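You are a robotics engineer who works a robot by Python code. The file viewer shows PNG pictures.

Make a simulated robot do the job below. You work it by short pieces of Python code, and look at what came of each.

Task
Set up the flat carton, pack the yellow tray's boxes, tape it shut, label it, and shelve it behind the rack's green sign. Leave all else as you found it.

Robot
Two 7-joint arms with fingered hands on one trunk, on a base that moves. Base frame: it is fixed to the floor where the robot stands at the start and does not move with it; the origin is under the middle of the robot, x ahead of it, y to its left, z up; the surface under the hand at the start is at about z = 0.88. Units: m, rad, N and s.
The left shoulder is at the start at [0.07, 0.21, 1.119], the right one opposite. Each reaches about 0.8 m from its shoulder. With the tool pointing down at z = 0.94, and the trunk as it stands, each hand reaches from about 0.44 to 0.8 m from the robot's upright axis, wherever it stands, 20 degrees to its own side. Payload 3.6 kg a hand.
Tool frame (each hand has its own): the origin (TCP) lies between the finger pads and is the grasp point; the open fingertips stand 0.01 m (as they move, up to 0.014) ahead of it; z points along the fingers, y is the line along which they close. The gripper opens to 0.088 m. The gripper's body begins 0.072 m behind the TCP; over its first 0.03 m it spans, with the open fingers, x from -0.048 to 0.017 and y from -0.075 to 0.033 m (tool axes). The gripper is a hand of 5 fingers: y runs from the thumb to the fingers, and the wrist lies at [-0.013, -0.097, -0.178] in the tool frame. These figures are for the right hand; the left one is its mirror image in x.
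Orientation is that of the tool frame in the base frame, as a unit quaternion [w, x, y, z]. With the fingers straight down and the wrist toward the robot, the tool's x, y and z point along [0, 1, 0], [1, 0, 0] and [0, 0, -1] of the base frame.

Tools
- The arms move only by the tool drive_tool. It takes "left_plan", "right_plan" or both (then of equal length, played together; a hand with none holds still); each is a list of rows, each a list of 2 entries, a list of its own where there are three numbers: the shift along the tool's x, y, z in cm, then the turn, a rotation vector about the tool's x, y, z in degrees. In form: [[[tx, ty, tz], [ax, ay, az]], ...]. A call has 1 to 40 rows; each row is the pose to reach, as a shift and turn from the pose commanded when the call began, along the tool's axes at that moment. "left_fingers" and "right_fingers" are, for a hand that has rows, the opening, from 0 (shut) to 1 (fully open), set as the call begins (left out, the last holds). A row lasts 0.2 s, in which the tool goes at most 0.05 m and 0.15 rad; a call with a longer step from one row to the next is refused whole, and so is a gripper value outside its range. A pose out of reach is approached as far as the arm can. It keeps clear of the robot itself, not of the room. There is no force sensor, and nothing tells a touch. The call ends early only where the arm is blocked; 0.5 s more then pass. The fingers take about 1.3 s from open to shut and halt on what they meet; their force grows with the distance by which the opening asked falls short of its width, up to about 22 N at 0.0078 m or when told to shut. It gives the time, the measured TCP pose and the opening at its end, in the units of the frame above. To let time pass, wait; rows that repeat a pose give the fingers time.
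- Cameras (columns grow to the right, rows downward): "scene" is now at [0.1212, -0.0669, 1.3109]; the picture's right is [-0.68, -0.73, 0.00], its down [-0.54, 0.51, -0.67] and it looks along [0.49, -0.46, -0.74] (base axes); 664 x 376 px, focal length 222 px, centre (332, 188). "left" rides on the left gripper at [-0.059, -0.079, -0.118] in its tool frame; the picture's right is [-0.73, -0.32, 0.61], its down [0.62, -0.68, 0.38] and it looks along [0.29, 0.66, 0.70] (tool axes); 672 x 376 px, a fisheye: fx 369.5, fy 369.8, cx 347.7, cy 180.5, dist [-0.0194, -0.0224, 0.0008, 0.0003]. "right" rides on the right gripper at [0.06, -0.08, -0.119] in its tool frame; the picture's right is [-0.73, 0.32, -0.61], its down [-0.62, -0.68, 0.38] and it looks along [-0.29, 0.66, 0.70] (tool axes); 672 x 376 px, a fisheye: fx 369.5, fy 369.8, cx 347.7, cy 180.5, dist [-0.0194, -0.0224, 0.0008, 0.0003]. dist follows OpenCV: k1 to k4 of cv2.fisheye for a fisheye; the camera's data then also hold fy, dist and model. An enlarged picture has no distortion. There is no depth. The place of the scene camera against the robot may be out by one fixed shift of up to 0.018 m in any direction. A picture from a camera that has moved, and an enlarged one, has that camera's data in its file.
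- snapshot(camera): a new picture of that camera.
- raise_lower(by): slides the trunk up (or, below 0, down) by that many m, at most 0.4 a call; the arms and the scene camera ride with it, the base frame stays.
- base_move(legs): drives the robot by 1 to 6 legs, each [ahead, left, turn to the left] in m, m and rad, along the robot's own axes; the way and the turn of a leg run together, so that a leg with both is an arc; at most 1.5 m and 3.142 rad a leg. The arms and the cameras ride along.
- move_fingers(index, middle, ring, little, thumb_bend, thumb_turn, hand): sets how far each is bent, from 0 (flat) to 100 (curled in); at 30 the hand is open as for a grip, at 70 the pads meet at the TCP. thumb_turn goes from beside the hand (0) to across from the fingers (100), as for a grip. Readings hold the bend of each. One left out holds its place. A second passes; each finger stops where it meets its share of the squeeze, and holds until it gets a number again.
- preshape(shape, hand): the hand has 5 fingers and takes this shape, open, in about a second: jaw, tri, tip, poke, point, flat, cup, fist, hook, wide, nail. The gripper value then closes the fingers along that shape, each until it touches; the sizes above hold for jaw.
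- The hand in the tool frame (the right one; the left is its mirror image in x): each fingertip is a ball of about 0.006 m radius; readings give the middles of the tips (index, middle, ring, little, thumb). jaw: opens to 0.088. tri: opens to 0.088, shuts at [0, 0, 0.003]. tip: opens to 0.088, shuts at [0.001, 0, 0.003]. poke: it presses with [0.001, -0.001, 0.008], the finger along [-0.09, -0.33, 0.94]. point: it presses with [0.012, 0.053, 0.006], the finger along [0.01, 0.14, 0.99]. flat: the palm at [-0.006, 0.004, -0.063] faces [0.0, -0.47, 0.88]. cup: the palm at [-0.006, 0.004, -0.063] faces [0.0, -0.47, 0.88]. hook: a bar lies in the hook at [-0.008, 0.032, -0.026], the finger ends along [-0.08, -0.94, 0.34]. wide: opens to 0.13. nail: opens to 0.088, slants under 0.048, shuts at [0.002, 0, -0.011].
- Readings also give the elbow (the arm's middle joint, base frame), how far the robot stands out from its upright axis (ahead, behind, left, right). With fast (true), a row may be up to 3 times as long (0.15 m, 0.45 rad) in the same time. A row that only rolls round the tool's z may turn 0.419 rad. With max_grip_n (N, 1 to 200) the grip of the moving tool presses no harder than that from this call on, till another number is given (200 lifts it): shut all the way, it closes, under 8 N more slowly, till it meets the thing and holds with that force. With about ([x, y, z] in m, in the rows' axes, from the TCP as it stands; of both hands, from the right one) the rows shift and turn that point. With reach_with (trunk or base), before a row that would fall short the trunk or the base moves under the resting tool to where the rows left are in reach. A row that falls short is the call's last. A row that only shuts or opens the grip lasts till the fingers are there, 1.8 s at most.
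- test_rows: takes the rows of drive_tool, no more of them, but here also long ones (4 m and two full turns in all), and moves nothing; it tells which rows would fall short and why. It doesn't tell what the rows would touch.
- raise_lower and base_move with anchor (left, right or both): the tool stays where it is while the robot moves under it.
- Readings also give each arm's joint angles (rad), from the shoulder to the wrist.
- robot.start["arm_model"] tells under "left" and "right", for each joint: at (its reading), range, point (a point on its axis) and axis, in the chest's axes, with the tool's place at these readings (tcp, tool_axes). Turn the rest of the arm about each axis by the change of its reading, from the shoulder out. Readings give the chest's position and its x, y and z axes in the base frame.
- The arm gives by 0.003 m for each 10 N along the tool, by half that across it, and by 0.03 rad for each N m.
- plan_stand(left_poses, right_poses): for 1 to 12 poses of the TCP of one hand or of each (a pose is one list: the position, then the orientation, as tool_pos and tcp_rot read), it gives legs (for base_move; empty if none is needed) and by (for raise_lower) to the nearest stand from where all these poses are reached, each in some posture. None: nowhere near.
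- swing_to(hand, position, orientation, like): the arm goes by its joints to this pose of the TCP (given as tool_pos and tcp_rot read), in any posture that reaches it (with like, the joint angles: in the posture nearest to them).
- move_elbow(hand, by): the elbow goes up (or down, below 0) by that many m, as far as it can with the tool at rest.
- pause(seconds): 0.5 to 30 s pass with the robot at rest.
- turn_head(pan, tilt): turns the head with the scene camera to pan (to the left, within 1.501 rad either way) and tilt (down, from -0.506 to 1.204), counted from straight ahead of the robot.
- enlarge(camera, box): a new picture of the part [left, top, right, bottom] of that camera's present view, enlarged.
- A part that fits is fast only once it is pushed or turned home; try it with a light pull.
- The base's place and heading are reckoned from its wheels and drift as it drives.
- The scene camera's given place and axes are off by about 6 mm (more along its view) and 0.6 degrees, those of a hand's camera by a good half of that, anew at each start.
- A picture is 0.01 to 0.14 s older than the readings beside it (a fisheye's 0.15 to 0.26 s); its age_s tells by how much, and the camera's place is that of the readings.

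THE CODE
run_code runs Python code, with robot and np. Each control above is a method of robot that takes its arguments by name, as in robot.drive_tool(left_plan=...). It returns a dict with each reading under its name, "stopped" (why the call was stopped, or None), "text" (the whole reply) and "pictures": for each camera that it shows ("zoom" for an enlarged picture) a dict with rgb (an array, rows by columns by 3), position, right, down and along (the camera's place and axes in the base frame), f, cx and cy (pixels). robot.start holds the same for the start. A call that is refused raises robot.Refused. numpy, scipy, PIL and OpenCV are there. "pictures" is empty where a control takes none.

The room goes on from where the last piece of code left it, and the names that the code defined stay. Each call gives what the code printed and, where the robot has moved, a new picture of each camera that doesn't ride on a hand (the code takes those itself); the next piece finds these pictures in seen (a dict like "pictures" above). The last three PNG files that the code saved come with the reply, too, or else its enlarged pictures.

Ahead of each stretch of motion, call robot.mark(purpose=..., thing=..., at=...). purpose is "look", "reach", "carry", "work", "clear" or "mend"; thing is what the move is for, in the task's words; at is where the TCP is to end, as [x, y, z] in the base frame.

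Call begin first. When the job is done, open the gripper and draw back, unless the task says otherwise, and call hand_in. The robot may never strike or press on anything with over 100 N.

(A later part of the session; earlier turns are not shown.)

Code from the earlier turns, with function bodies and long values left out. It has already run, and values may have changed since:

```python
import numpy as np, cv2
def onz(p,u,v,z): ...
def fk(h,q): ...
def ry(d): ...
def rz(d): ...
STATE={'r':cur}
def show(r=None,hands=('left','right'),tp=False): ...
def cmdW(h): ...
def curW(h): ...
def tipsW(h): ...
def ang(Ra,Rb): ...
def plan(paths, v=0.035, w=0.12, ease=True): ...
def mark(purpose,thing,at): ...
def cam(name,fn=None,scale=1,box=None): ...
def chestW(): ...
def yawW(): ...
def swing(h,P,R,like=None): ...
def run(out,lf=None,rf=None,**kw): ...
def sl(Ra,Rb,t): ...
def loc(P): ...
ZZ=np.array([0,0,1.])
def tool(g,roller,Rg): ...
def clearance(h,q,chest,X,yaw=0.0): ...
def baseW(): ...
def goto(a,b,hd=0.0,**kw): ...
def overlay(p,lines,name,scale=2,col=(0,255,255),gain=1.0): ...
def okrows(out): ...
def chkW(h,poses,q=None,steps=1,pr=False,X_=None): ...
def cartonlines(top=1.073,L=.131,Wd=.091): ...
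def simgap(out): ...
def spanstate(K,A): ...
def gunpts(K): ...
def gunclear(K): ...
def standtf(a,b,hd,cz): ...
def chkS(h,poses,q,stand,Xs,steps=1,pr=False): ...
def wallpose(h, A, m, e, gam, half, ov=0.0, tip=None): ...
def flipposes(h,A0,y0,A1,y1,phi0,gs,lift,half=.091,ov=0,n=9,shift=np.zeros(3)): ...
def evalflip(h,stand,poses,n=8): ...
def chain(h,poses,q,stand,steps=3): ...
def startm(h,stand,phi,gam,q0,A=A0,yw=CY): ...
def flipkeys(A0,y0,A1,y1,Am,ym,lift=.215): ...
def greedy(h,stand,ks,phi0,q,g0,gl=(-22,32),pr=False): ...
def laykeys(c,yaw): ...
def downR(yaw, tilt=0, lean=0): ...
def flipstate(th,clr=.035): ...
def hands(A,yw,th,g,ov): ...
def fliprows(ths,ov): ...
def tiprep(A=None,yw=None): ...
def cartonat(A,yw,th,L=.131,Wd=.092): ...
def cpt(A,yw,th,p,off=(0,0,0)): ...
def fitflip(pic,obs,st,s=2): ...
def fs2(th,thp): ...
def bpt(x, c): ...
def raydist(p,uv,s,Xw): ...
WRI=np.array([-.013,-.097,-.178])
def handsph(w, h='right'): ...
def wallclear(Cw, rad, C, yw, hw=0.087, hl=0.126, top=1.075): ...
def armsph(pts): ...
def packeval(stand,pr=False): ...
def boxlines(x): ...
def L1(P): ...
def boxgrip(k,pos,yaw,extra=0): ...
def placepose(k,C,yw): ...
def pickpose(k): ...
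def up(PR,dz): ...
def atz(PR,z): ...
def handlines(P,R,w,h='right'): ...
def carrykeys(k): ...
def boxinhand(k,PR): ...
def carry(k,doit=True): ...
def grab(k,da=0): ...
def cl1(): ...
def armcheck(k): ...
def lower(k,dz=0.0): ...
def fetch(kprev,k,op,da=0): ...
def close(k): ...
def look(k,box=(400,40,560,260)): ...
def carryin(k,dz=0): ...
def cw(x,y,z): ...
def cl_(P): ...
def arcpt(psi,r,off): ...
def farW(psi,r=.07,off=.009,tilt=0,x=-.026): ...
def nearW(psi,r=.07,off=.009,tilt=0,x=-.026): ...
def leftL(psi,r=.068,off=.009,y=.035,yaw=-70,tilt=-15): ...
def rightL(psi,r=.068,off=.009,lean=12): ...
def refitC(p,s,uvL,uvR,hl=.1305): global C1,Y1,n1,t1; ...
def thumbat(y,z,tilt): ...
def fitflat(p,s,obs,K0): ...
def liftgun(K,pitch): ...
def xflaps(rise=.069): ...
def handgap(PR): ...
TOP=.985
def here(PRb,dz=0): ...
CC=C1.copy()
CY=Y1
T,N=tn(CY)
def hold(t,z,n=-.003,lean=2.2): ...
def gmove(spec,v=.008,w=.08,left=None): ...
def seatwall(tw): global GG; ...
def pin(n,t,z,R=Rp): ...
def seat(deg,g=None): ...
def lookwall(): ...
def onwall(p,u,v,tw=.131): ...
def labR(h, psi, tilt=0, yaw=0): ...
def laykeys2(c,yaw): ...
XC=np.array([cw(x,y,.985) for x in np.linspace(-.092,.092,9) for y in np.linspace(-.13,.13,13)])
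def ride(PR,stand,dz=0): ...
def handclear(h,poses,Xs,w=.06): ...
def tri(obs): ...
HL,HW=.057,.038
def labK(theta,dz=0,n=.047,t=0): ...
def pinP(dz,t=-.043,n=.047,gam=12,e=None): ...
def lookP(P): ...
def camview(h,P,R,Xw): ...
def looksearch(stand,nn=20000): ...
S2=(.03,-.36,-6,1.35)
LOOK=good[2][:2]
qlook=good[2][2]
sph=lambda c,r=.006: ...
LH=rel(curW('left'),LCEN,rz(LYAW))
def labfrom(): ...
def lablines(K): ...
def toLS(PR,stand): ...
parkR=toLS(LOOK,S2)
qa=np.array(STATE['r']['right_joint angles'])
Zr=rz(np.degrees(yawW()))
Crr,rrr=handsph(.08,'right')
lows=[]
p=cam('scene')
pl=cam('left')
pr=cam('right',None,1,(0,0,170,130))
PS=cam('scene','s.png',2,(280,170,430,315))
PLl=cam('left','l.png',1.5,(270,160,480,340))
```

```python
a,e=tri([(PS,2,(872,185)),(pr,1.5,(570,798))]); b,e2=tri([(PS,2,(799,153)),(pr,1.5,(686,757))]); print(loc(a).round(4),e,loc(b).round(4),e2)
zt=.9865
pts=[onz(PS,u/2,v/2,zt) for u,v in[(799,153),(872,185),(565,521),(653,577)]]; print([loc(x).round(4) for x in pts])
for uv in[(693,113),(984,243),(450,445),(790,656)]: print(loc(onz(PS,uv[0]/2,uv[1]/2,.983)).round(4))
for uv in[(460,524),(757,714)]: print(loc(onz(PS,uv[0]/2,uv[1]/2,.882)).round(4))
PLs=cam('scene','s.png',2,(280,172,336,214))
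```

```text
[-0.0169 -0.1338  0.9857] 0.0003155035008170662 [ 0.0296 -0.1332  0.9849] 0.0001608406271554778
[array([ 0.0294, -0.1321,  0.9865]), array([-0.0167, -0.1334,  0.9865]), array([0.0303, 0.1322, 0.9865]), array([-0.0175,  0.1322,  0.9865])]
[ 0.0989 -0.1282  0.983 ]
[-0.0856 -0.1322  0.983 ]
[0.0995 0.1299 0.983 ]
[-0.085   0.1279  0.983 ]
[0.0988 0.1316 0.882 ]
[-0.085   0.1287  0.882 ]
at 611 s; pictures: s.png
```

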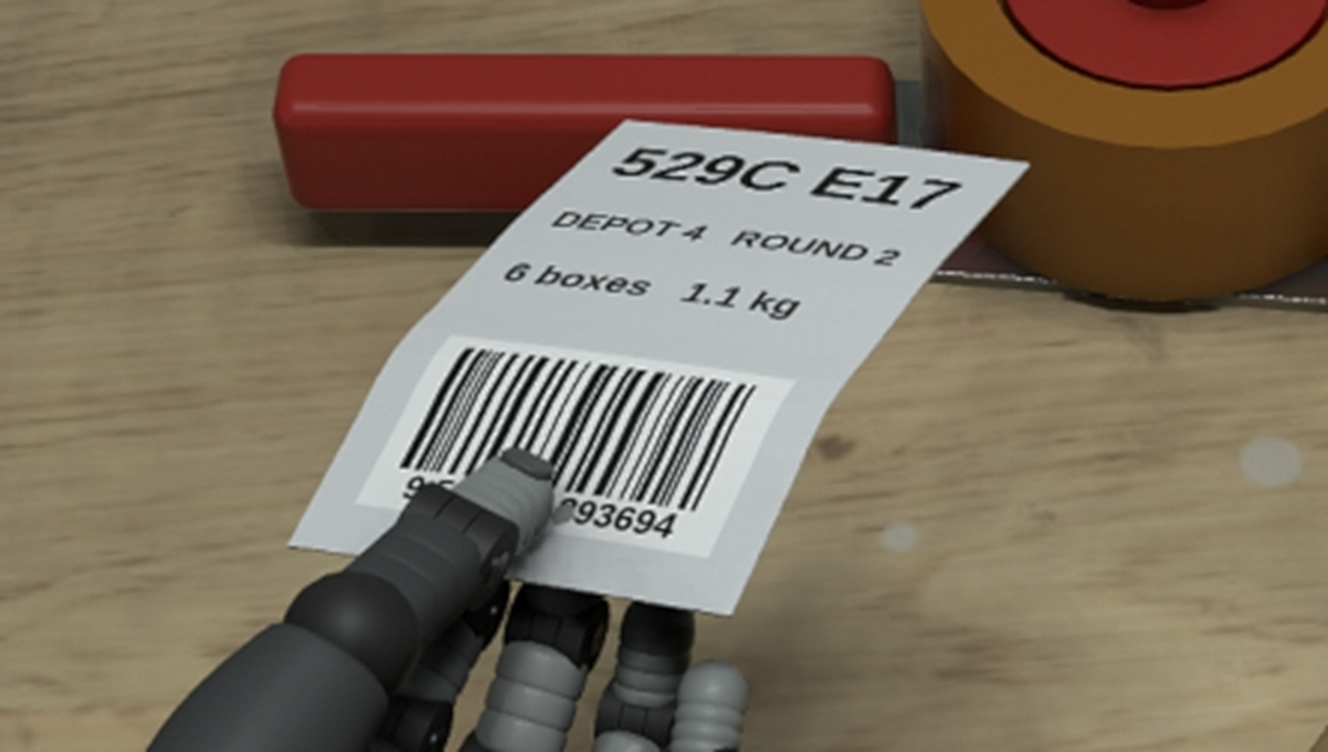

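```python
CC=CC+.0067*N-.0003*T; C1=CC.copy(); TOP=.9855
XC=np.array([cw(x,y,TOP) for x in np.linspace(-.092,.092,19) for y in np.linspace(-.13,.13,27)])
P,R=curW('left'); LT={}
for nm,a_,b_ in [('nl',(288,546),(546,166)),('nr',(734,615),(61,722)),('mr',(838,392),(325,794)),('fl',(625,120),(867,397)),('fr',(1030,162),(548,748))]:
    x,e=tri([(PLs,2,a_),(PLl,1.5,b_)]); LT[nm]=R.T@(x-P); print(nm,x.round(4),LT[nm].round(4),round(e,4))
for a_,b_ in[('nl','nr'),('fl','fr'),('nr','mr'),('mr','fr'),('nl','fl')]: print(a_,b_,np.linalg.norm(LT[a_]-LT[b_]).round(4))
```

```text
nl [ 0.5434 -0.2915  1.0522] [-0.0372  0.0125 -0.0057] 0.0014
nr [ 0.5122 -0.3596  1.069 ] [ 0.0377 -0.0043 -0.0058] 0.0013
mr [ 0.5501 -0.3762  1.0726] [ 0.037  -0.0079  0.0355] 0.0015
fl [ 0.6419 -0.3416  1.038 ] [-0.0325  0.0266  0.1047] 0.0015
fr [ 0.6121 -0.4092  1.0544] [0.0413 0.0102 0.1057] 0.0021
nl nr 0.0768
fl fr 0.0756
nr mr 0.0414
mr fr 0.0726
nl fl 0.1114
at 611 s; pictures: none, as the robot has not moved
```

```python
def labframe(LT):
    yl=LT['fl']-LT['fr']+LT['nl']-LT['nr']; yl/=np.linalg.norm(yl); xl=LT['fl']+LT['fr']-LT['nl']-LT['nr']; xl-=yl*(xl@yl); xl/=np.linalg.norm(xl)
    return (LT['fl']+LT['fr'])/2,np.stack([xl,yl,np.cross(xl,yl)],1)
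FO,FR=labframe(LT); LN=.0475
def labpose(phi,dz,t=-.060,n=LN):
    R=rz(CY-90)@ry(phi)@FR.T; return CC+n*N+t*T+(TOP+dz)*ZZ-R@FO,R
qL=np.array(STATE['r']['left_joint angles'])
for phi in(24,28,32,36):
    P,R=labpose(phi,0); C,rad=handsph(.012,'left'); low=((P+C@R.T)[:,2]-rad).min()-TOP
    w,c,q=chkW('left',[labpose(phi,.04),(P,R)],X_=XC,steps=6); print(phi,(loc(P)-[0,0,TOP]).round(4),'low',round(low,4),w,c,q.round(2),(P+R@WRI*[1,1,1]).round(2))
def pinP(dz,t=-.04,n=LN,gam=18,e=None): 
    e=rz(-5)@N if e is None else e
    return wallpose('right',CC+n*N+t*T+TOP*ZZ,-ZZ,e,gam,dz,tip=np.array([-.002,.0495,.0027]))
print(chkW('right',[pinP(.05),pinP(0),pinP(0,.045),pinP(0,.045,.072),pinP(0,-.04,.072),pinP(0,-.04,.022),pinP(0,.045,.022)],X_=XC,steps=5,pr=True))
def hh(L,R_,wl=.012,wr=.08):
    Cl,rl=handsph(wl,'left'); Cr_,rr_=handsph(wr,'right'); return round(float((np.linalg.norm((L[0]+Cl@L[1].T)[:,None]-(R_[0]+Cr_@R_[1].T)[None],axis=2)-rl[:,None]-rr_[None]).min()),3)
print(hh(labpose(28,-.008),pinP(0)),hh(labpose(28,0),pinP(.04)))
```

```text
24 [0.0483 0.0356 0.0478] low 0.0126 0.21 0.02 [ 1.55  0.18 -2.2   2.08  0.5  -1.2  -1.51] [ 0.34 -0.37  1.18]
28 [0.0483 0.032  0.0543] low 0.0222 0.29 0.031 [ 1.65  0.13 -2.22  2.07  0.65 -1.13 -1.52] [ 0.36 -0.38  1.19]
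32 [0.0483 0.028  0.0606] low 0.0316 0.33 0.042 [ 1.71  0.12 -2.21  2.04  0.79 -1.07 -1.59] [ 0.37 -0.39  1.21]
36 [0.0483 0.0236 0.0666] low 0.0404 0.35 0.053 [ 1.74  0.11 -2.18  2.    0.94 -1.05 -1.7 ] [ 0.38 -0.4   1.22]
   r [ 1.63  0.72 -1.94  1.86  1.43 -0.94  0.27] 0.48 elb [ 0.32 -0.79  1.36] [0.355, 0.219, 0.096, 0.185]
   r [ 1.48  0.7  -1.9   1.8   1.32 -0.9   0.27] 0.51 elb [ 0.32 -0.78  1.32] [0.33, 0.169, 0.046, 0.135]
   r [ 1.53  0.63 -2.01  2.04  1.11 -0.92  0.66] 0.47 elb [ 0.33 -0.77  1.33] [0.327, 0.169, 0.046, 0.135]
   r [ 1.52  0.56 -1.99  1.97  1.15 -0.92  0.65] 0.49 elb [ 0.34 -0.75  1.33] [0.315, 0.169, 0.046, 0.135]
   r [ 1.49  0.62 -1.91  1.73  1.35 -0.89  0.27] 0.52 elb [ 0.33 -0.76  1.32] [0.318, 0.169, 0.046, 0.135]
   r [ 1.5   0.78 -1.95  1.87  1.31 -0.88  0.27] 0.54 elb [ 0.3  -0.8   1.32] [0.348, 0.169, 0.046, 0.135]
   r [ 1.48  0.73 -1.97  2.12  1.07 -0.95  0.63] 0.4 elb [ 0.31 -0.79  1.32] [0.335, 0.169, 0.046, 0.135]
(0.4, 0.046, array([ 1.4849,  0.7293, -1.9723,  2.1162,  1.0701, -0.9547,  0.63  ]))
0.041 0.045
at 611 s; pictures: none, as the robot has not moved
```

```python
PHI=26
L0=cmdW('left'); hov=labpose(PHI,.015); R0_=cmdW('right'); pre=pinP(.065,t=-.045,n=LN-.03)
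out=plan({'left':[((L0[0]+hov[0])/2+[0,0,.018],sl(L0[1],hov[1],.55)),hov],'right':[((R0_[0]+pre[0])/2+[0,0,.01],sl(R0_[1],pre[1],.5)),pre]},.025,.09)
print(len(out['left']),chkW('left',out['left'],X_=XC,steps=2)[:2],chkW('right',out['right'],X_=XC,steps=2)[:2],min(hh(a,b) for a,b in zip(out['left'],out['right'])),simgap(out))
assert okrows(out) and min(handclear('left',out['left'],XC,.012))>.015 and min(handclear('right',out['right'],XC,.08))>.03
mark('carry','label',labpose(PHI,-.01)[0])
run(out); show()
tgt=[[CC+(LN+b*HW)*N+a*HL*T+TOP*ZZ for a,b in[(-1,-1),(-1,1),(1,1),(1,-1),(-1,-1)]]]
def labl(): P,R=curW('left'); return [[P+R@LT[k] for k in('nl','fl','fr','mr','nr','nl')]]
PLs=cam('scene',None,1,(320,185,410,265)); overlay(PLs,tgt+labl()+cartonlines(TOP,.13,.092),'s.png',2)
pr=cam('right'); overlay(pr,tgt+labl(),'r.png',2,gain=1.2)
PLl=cam('left',None,1,(270,160,480,340)); overlay(PLl,tgt+labl(),'l.png',1.5)
```

```text
12 (0.21, 0.041) (0.47, 0.111) 0.056 [0.379, 0.349, 0.32, 0.29, 0.261, 0.231, 0.201, 0.172, 0.143, 0.114, 0.087, 0.075]
t 616.0 stopped None base [0.011, -0.3684, -0.146] chest [ 0.0351 -0.3692  1.3489]
left W [ 0.4655 -0.4489  1.0519] err mm [1.1 1.3 0.3] deg [-0.1 -0.1  0.2] w 0.0 bend [63.0, 70.0, 63.0, 64.0, 67.0, 100.0] q [1.363, 0.323, -1.929, 2.117, 0.522, -1.351, -1.808] elb [ 0.41 -0.12  1.28]
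right W [ 0.475  -0.5554  1.0732] err mm [-0.7 -0.2 -2. ] deg [-0.4 -0.2  0.2] w 0.0814 bend [31.0, 30.0, 30.0, 30.0, 35.0, 97.0] q [1.447, 0.859, -1.658, 1.955, 1.353, -1.129, 0.209] elb [ 0.28 -0.82  1.32]
at 618 s; pictures: scene, s.png, r.png, l.png
```

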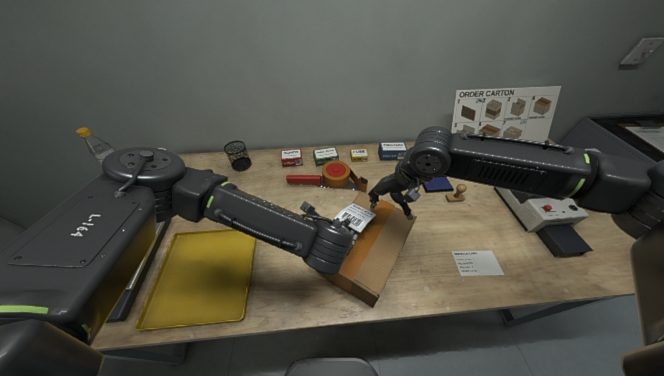

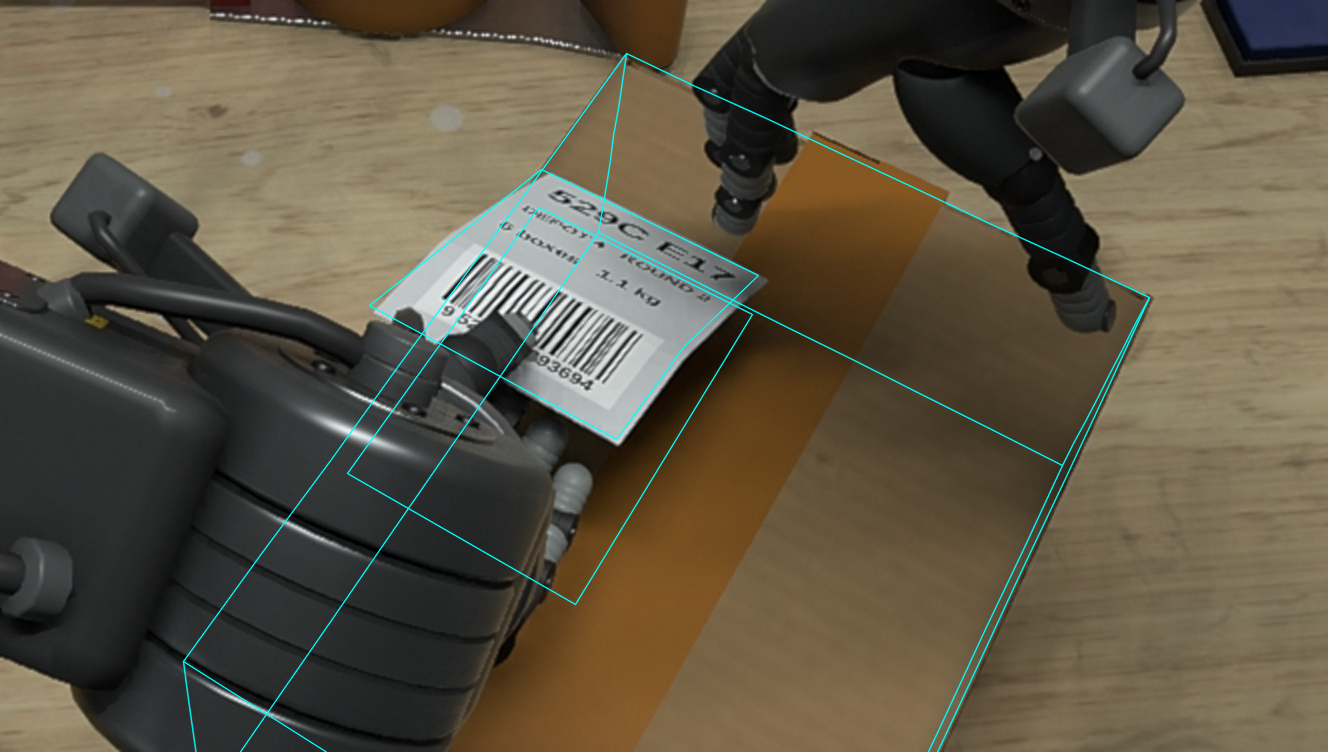

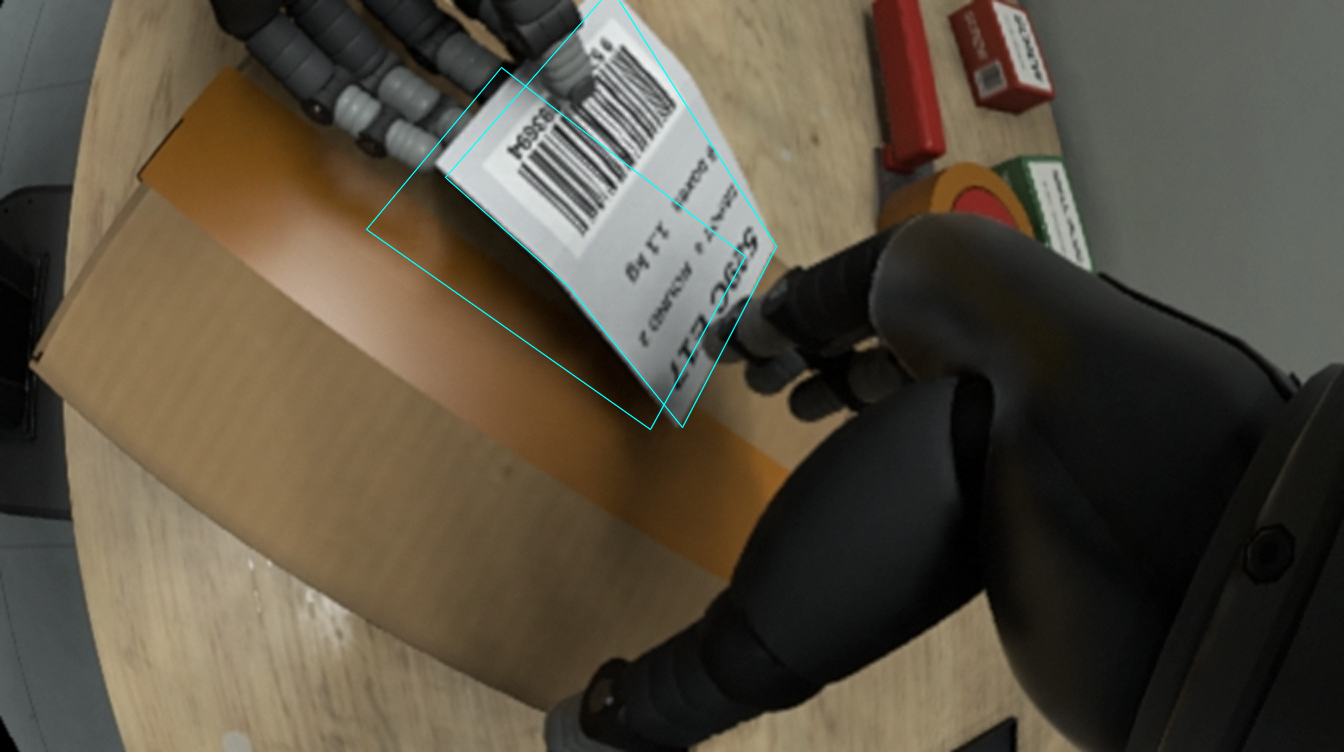

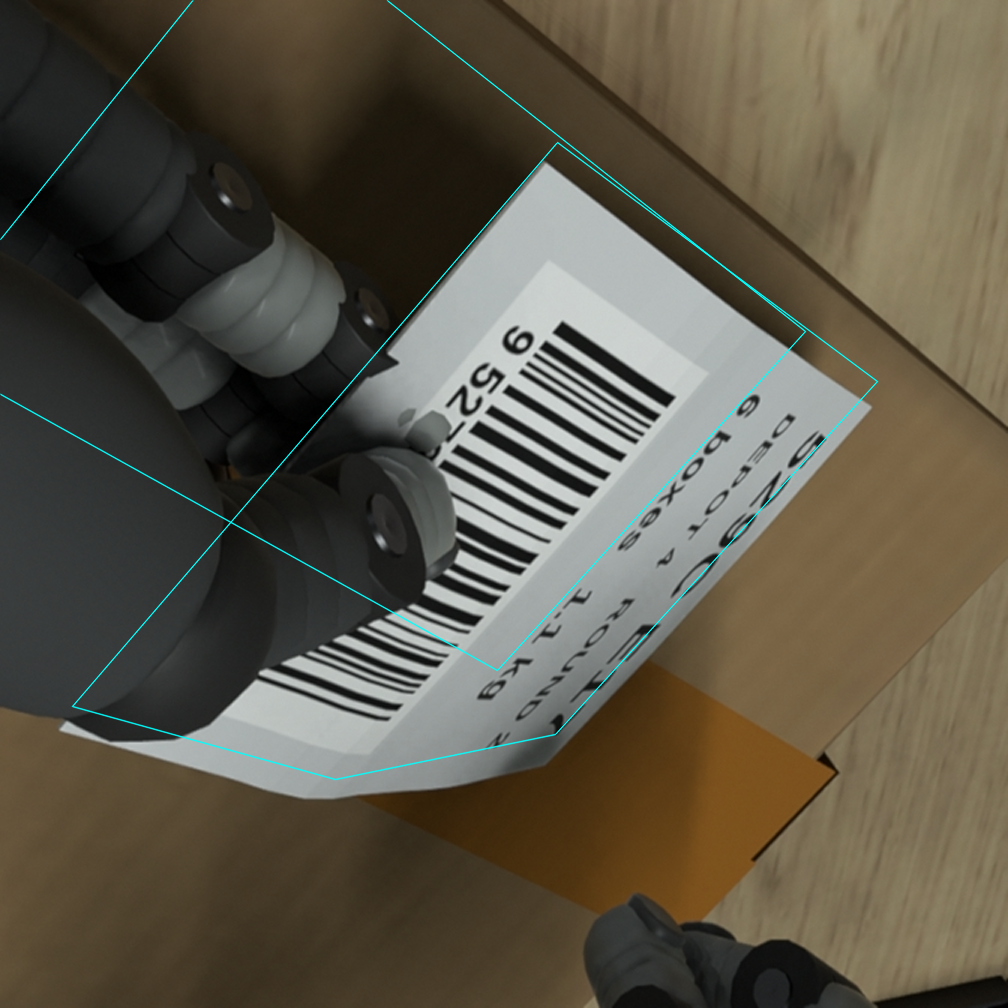

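```python
for nm,a_,b_ in [('fr',(767,282),(677,426)),('nr',(621,445),(436,160)),('fl',(542,171),(775,245))]:
    x,e=tri([(PLs,2,a_),(pr,2,b_)]); print(nm,(loc(x)-[0,0,TOP]).round(4),round(e,4))
for nm,a_,b_ in [('fl',(542,171),(871,407)),('nl',(374,308),(545,163)),('fr',(767,282),(545,767)),('nr',(621,445),(60,729))]:
    x,e=tri([(PLs,2,a_),(PLl,1.5,b_)]); print(nm,(loc(x)-[0,0,TOP]).round(4),round(e,4))
print('left edge seen by left cam',[loc(onz(PLl,u/1.5,v/1.5,TOP-.001)).round(4) for u,v in[(500,0),(1005,425)]],'tape',[loc(onz(PLl,u/1.5,v/1.5,TOP+.001)).round(4) for u,v in[(650,660),(836,772),(362,803),(620,918)]])
print('tape by scene',[loc(onz(PLs,u/2,v/2,TOP+.001)).round(4) for u,v in[(812,133),(948,193),(635,750),(455,745)]])
```

```text
fr [ 0.008  -0.0559  0.0218] 0.0009
nr [0.0104 0.0445 0.0709] 0.0013
fl [ 0.0865 -0.0588  0.0169] 0.0002
fl [ 0.0842 -0.0537  0.0241] 0.0002
nl [0.0868 0.041  0.0657] 0.0002
fr [ 0.0081 -0.0579  0.0199] 0.0012
nr [0.0103 0.0413 0.0656] 0.0007
left edge seen by left cam [array([0.0951, 0.0223, 0.9845]), array([ 0.0941, -0.1055,  0.9845])] tape [array([ 0.0251, -0.0799,  0.9865]), array([ 0.0249, -0.1336,  0.9865]), array([-0.0228, -0.0539,  0.9865]), array([-0.0214, -0.1187,  0.9865])]
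tape by scene [array([ 0.0236, -0.1319,  0.9865]), array([-0.0239, -0.1331,  0.9865]), array([-0.0241,  0.0854,  0.9865]), array([0.0169, 0.1101, 0.9865])]
at 618 s; pictures: none, as the robot has not moved
```

```python
P,R=cmdW('left'); L1=(P-.018*ZZ,R); L2=(P-.027*ZZ,R)
out=plan({'left':[L1,L2,L2,L2],'right':[pinP(.04,t=-.042,n=LN-.006),pinP(.018,t=-.041),pinP(.004,t=-.041),pinP(-.0015,t=-.041)]},[.009,.009,.006,.003])
print(len(out['left']),chkW('left',out['left'],X_=XC,steps=2)[:2],min(hh(a,b) for a,b in zip(out['left'],out['right'])),min(handclear('left',out['left'],XC,.012)))
assert okrows(out)
run(out); show(); print([(loc(np.array(t))-[0,0,TOP]).round(4).tolist() for t in tipsW('right')])
PLs=cam('scene',None,1,(320,185,410,265)); overlay(PLs,tgt,'s.png',2)
pr=cam('right'); overlay(pr,tgt,'r.png',2,gain=1.2)
PLl=cam('left',None,1,(270,160,480,340)); overlay(PLl,tgt,'l.png',1.5)
```

```text
12 (0.14, 0.014) 0.045 0.006
t 622.9 stopped None base [0.011, -0.3684, -0.146] chest [ 0.0328 -0.3692  1.3496]
left W [ 0.4658 -0.45    1.0239] err mm [ 1.3  0.2 -0.7] deg [-0.   0.   0.2] w 0.0 bend [66.0, 71.0, 56.0, 56.0, 70.0, 100.0] q [1.401, 0.265, -2.053, 2.056, 0.49, -1.269, -1.707] elb [ 0.42 -0.14  1.28]
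right W [ 0.4914 -0.5275  1.0105] err mm [0.6 1.5 1.8] deg [ 0.  -0.6  0.2] w 0.0801 bend [31.0, 31.0, 30.0, 30.0, 35.0, 97.0] q [1.325, 0.73, -1.696, 1.808, 1.234, -1.025, 0.23] elb [ 0.3  -0.78  1.29]
[[0.0486, -0.0338, 0.0071], [0.0483, -0.0468, 0.0065], [0.0491, -0.0624, 0.0094], [0.0504, -0.074, 0.0259], [-0.0436, -0.0303, 0.0398]]
at 625 s; pictures: scene, s.png, r.png, l.png
```

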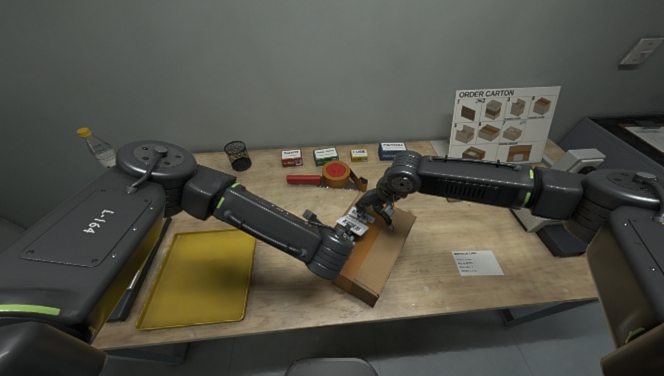

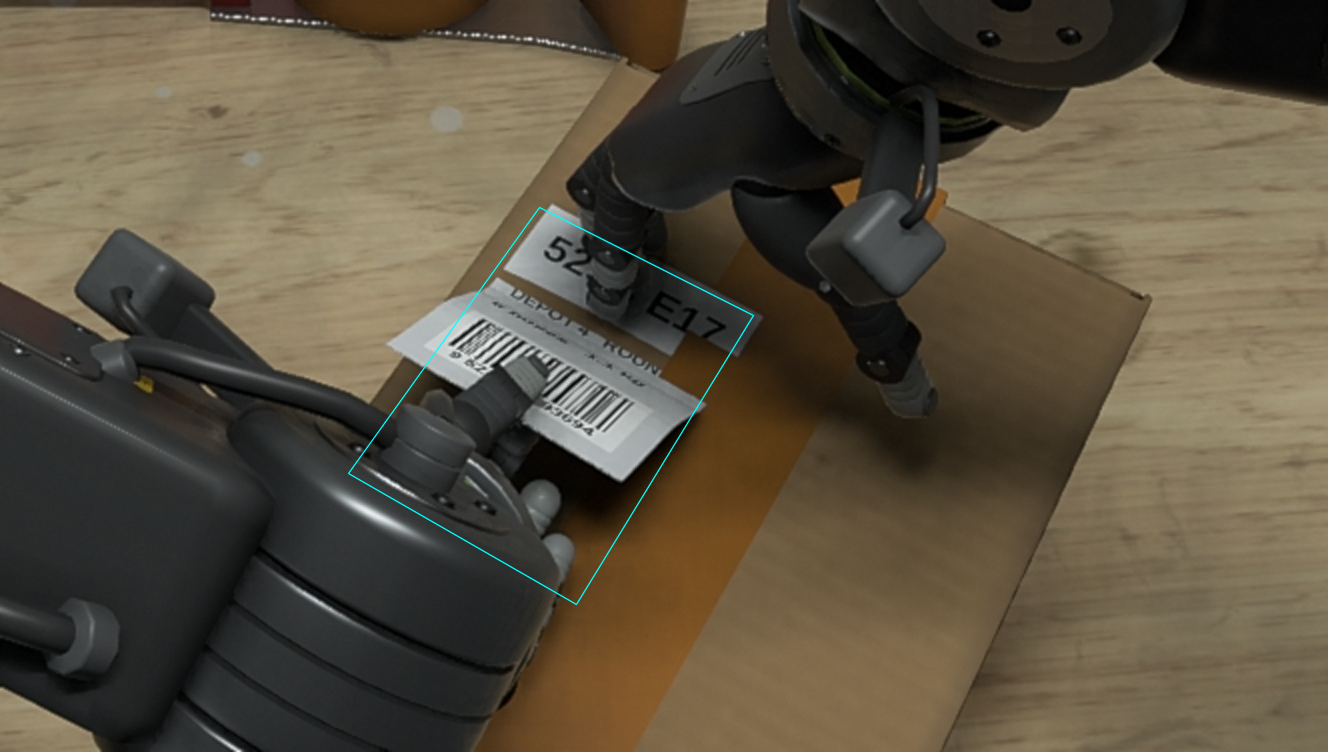

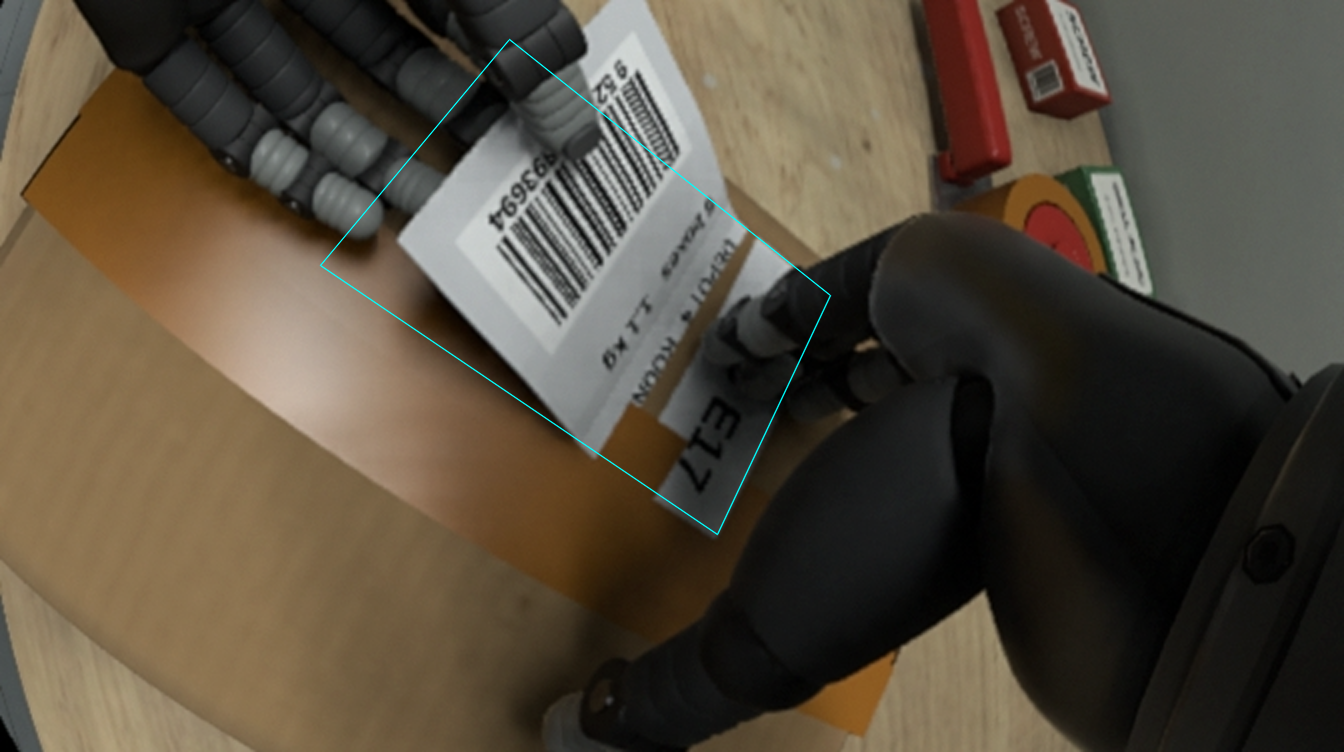

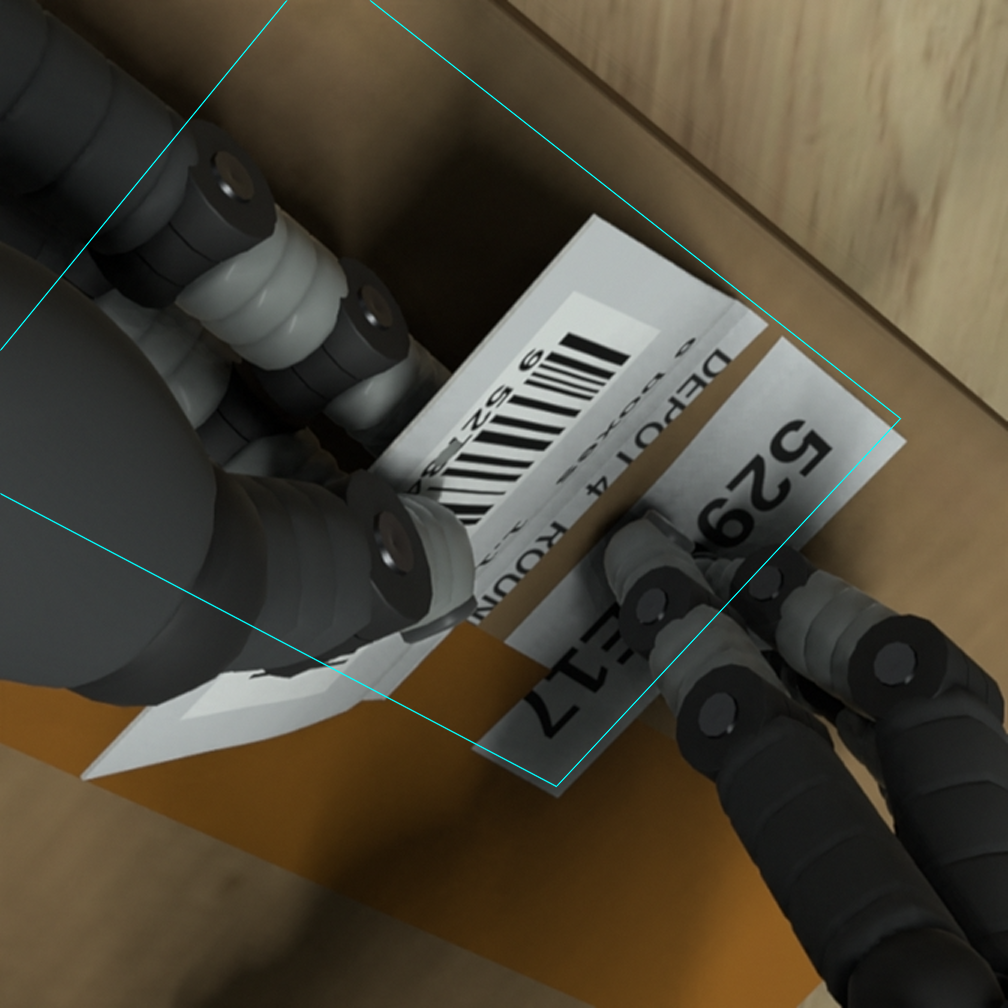

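```python
P,R=cmdW('left')
ol=plan({'left':[(P+.004*ZZ+.003*T,R),(P+.008*ZZ+.012*T,R),(P+.016*ZZ+.04*T+.005*N,R),(P+.05*ZZ+.05*T+.09*N,rz(5)@R)]},[.003,.006,.012,.03],ease=False)['left']
print(len(ol),chkW('left',ol,X_=XC,steps=2),handclear('left',ol,XC,.025))
assert okrows({'left':ol})
mark('clear','label',ol[-1][0])
run({'left':ol},lf=.3); show()
PLs=cam('scene',None,1,(320,185,410,265)); overlay(PLs,tgt,'s.png',2)
pr=cam('right'); overlay(pr,tgt,'r.png',2,gain=1.2)
```

```text
9 (0.18, 0.016, array([ 1.6525,  0.5482, -2.1823,  2.3145,  0.5359, -1.2022, -1.6509])) [0.005, 0.008, 0.01, 0.013, 0.015, 0.02, 0.027, 0.039, 0.055]
t 630.2 stopped None base [0.0109, -0.3684, -0.146] chest [ 0.0341 -0.3684  1.3492]
left W [ 0.4803 -0.3473  1.074 ] err mm [ 0.6  1.1 -0.6] deg [-0.4  0.   0.1] w 0.0273 bend [59.0, 58.0, 58.0, 58.0, 57.0, 100.0] q [1.628, 0.574, -2.157, 2.327, 0.525, -1.216, -1.672] elb [ 0.4  -0.04  1.35]
right W [ 0.4913 -0.527   1.0102] err mm [0.5 2.  1.5] deg [-0.1 -0.6  0.1] w 0.08 bend [31.0, 32.0, 30.0, 30.0, 35.0, 97.0] q [1.323, 0.728, -1.696, 1.806, 1.234, -1.023, 0.23] elb [ 0.3  -0.79  1.29]
at 631 s; pictures: scene, s.png, r.png
```

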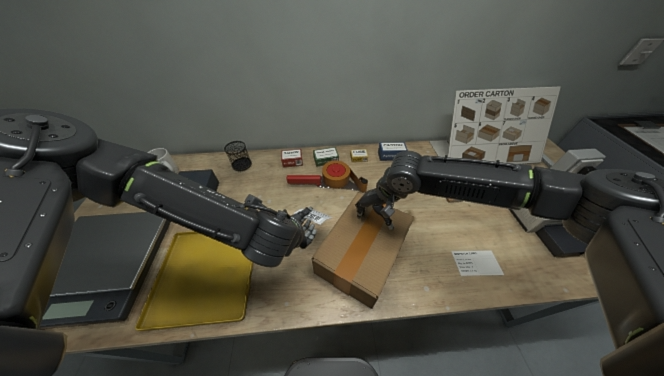

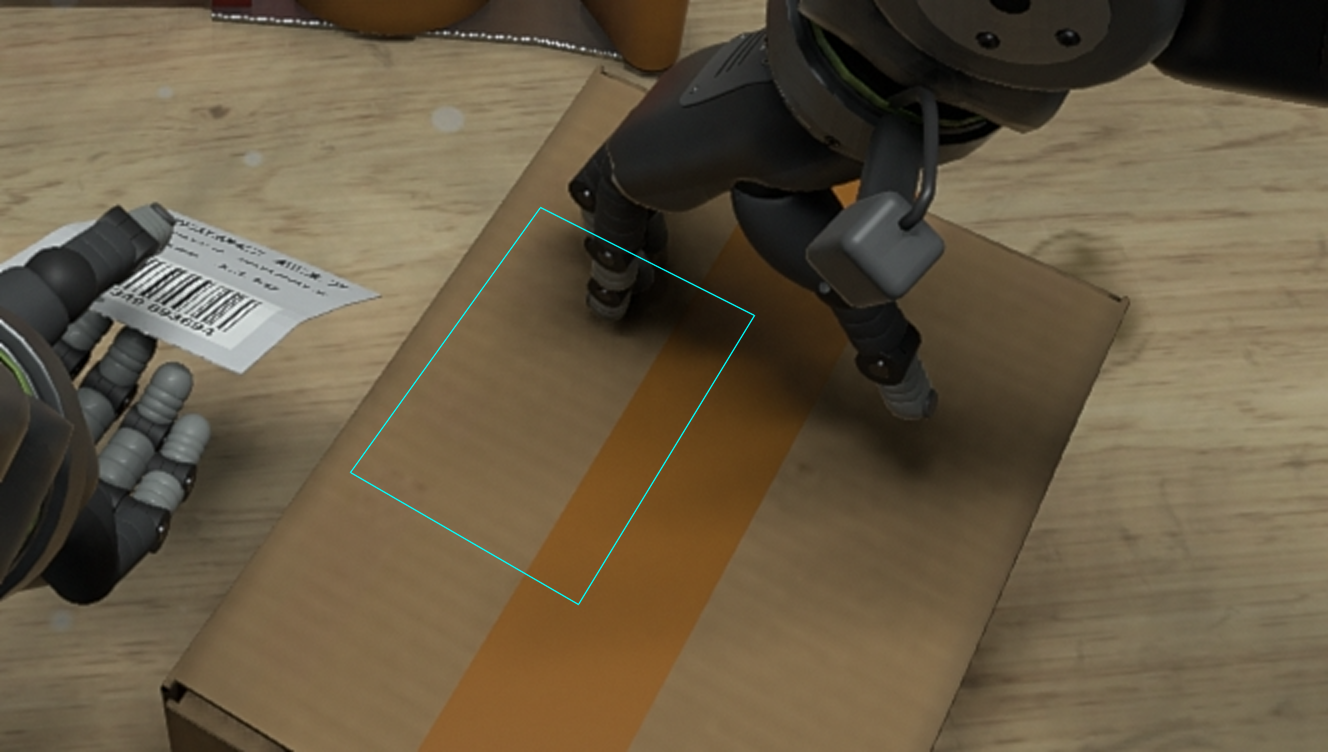

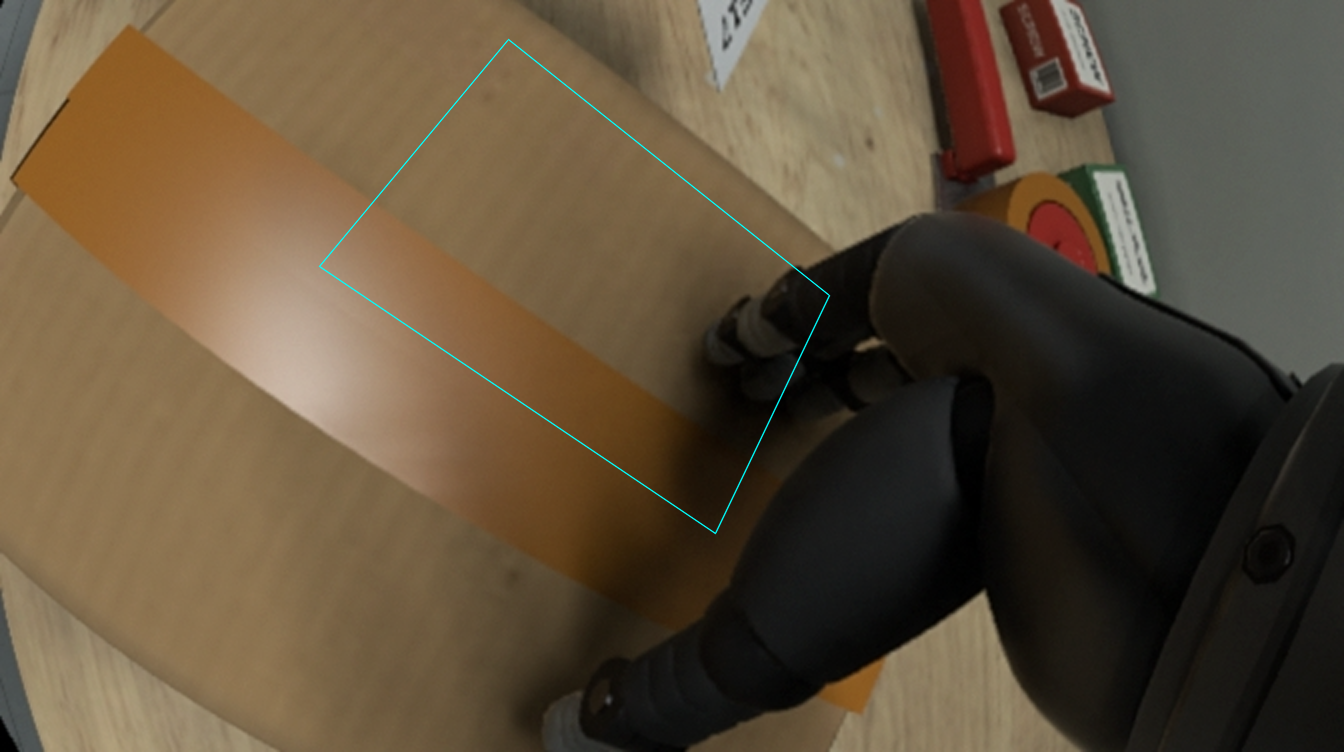

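```python
PLs=cam('scene','s.png',2,(285,198,340,243))
PLl=cam('left','l.png',1.5,(250,150,480,350))
pr=cam('right','r.png',1.5,(290,0,420,70))
print(STATE['r']['left_fingertips'])
```

```text
[[-0.0046, 0.0187, 0.0034], [0.0089, 0.0188, 0.003], [0.0234, 0.0206, 0.0001], [0.0362, 0.0213, -0.01], [-0.0002, -0.0185, 0.0024]]
at 635 s; pictures: s.png, l.png, r.png
```

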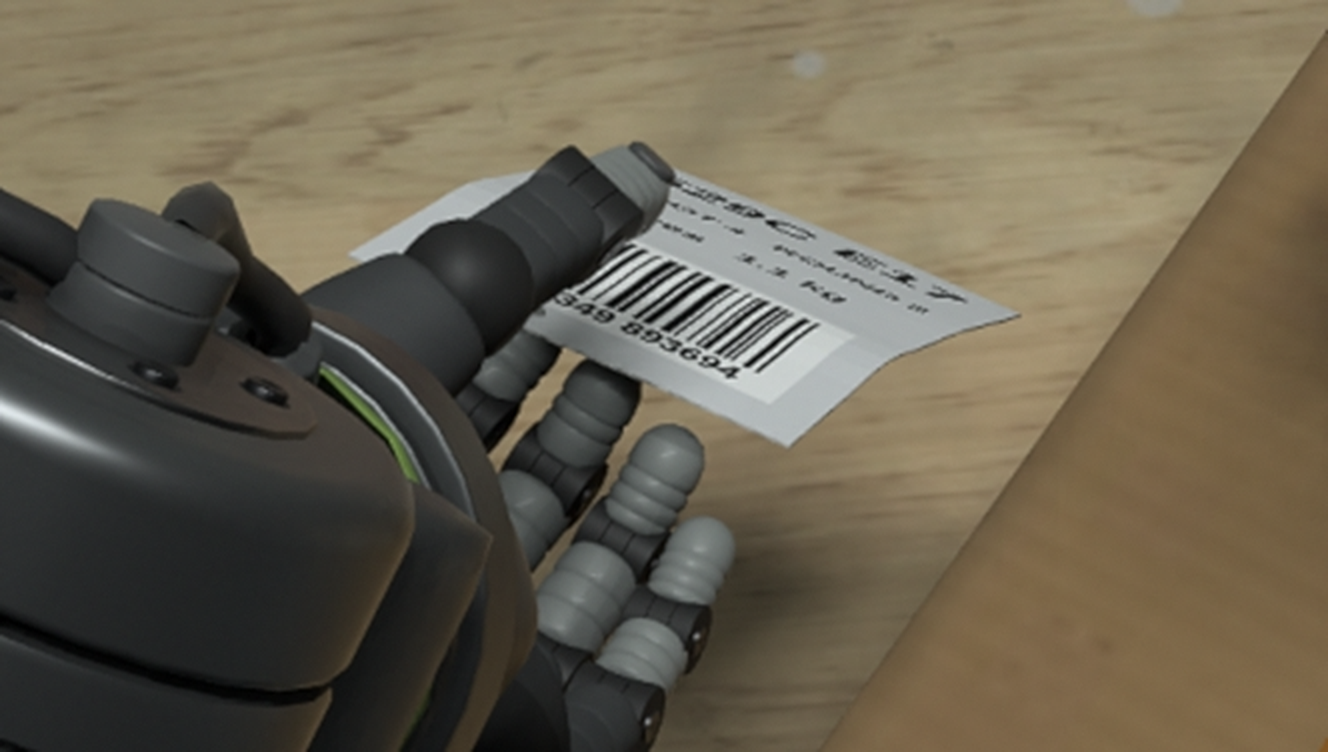

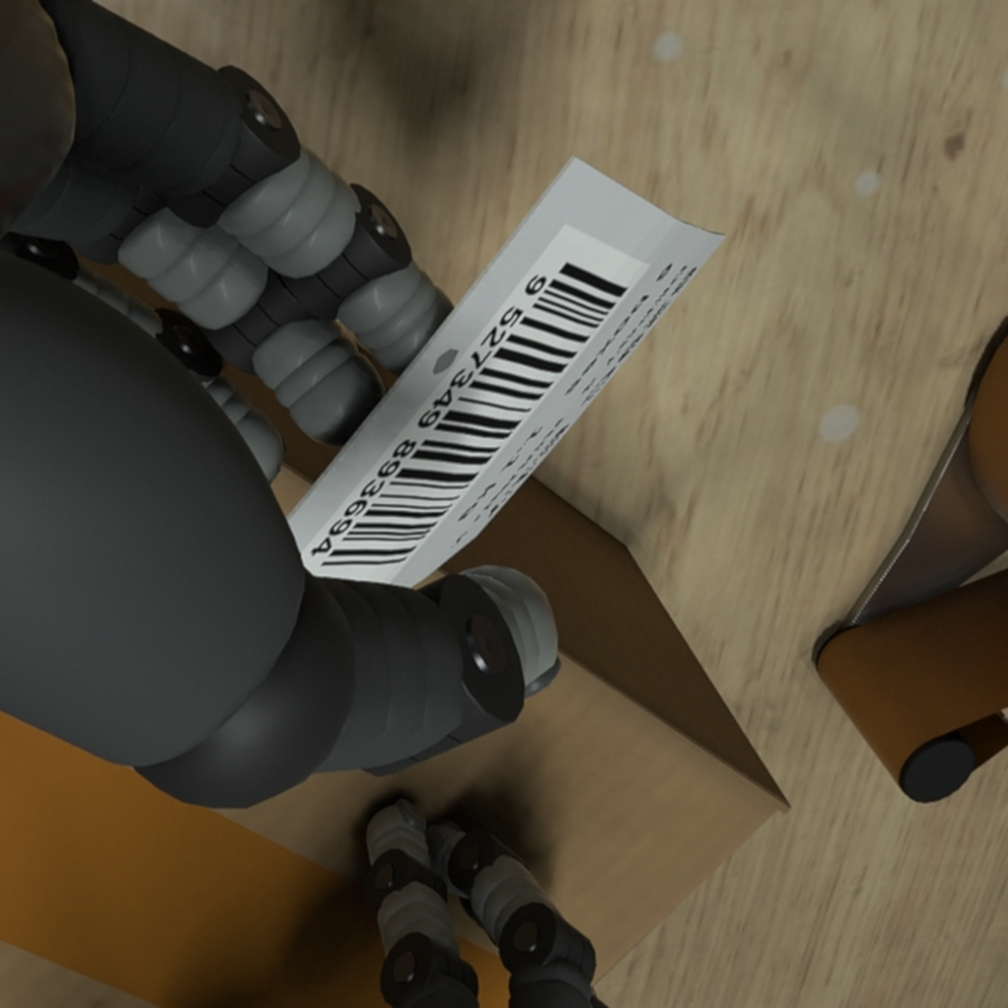

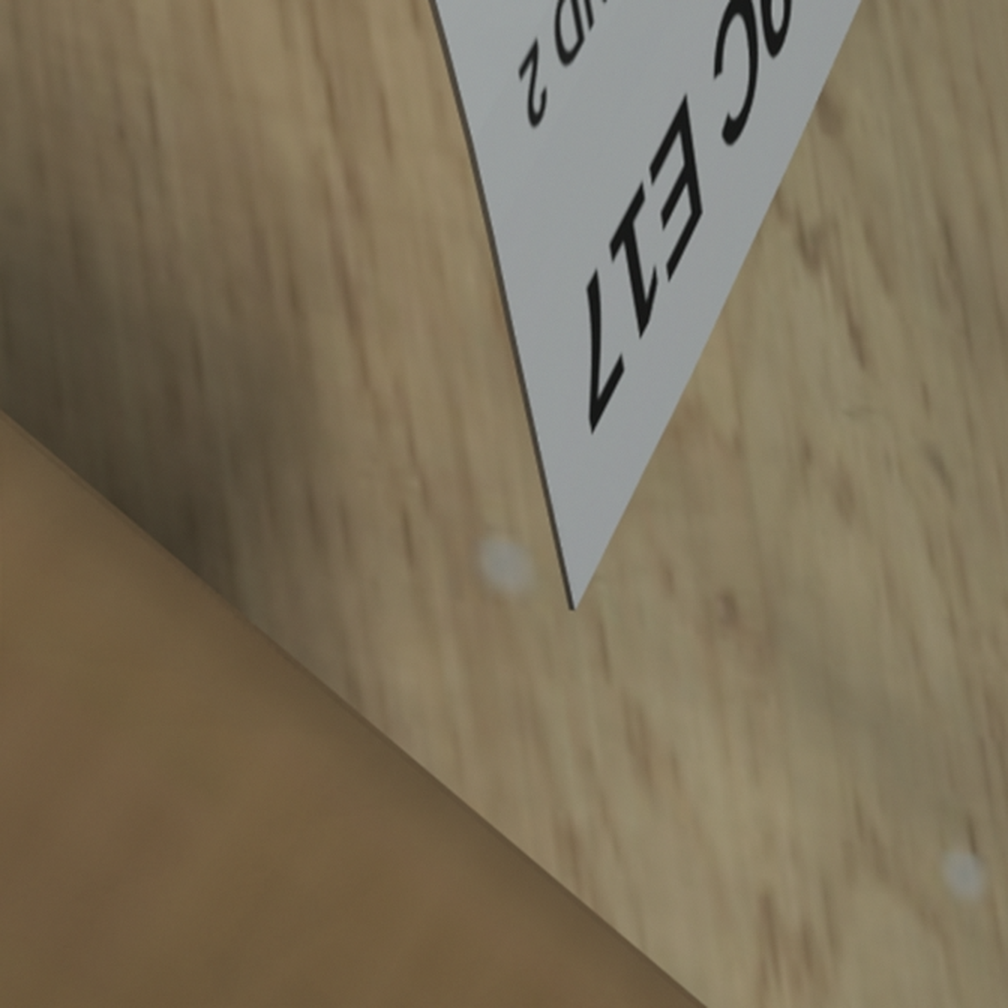

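```python
P,R=curW('left')
x,e=tri([(PLs,2,(349,256)),(PLl,1.5,(575,156))]); nl=x; print('nl',(R.T@(x-P)).round(4),e)
x,e=tri([(PLs,2,(1020,315)),(pr,1.5,(572,609))]); fr=x; print('fr',(R.T@(x-P)).round(4),e)
x,e=tri([(PLs,2,(540,313)),(PLl,1.5,(446,361))]); print('spot',(R.T@(x-P)).round(4),e)
x,e=tri([(PLs,2,(810,320)),(PLl,1.5,(403,562))]); b1=x; print('bar far right',(R.T@(x-P)).round(4),e)
x,e=tri([(PLs,2,(757,372)),(PLl,1.5,(322,563))]); b2=x; print('bar near right',(R.T@(x-P)).round(4),e)
x,e=tri([(PLs,2,(467,184)),(PLl,1.5,(672,216))]); print('ml',(R.T@(x-P)).round(4),e)
PS=cam('scene','s.png',2,(280,170,430,315))
```

```text
nl [-0.0351  0.0206 -0.0004] 0.0007916509291623839
fr [0.0447 0.0461 0.1008] 0.0028396603635864603
spot [-0.0058  0.0157  0.0076] 0.0010148291767260837
bar far right [0.0265 0.0143 0.0367] 0.000719010177425531
bar near right [0.0268 0.0099 0.0171] 0.0010206159711723946
ml [-0.0339  0.0295  0.0338] 0.00014016865271237902
at 637 s; pictures: s.png
```

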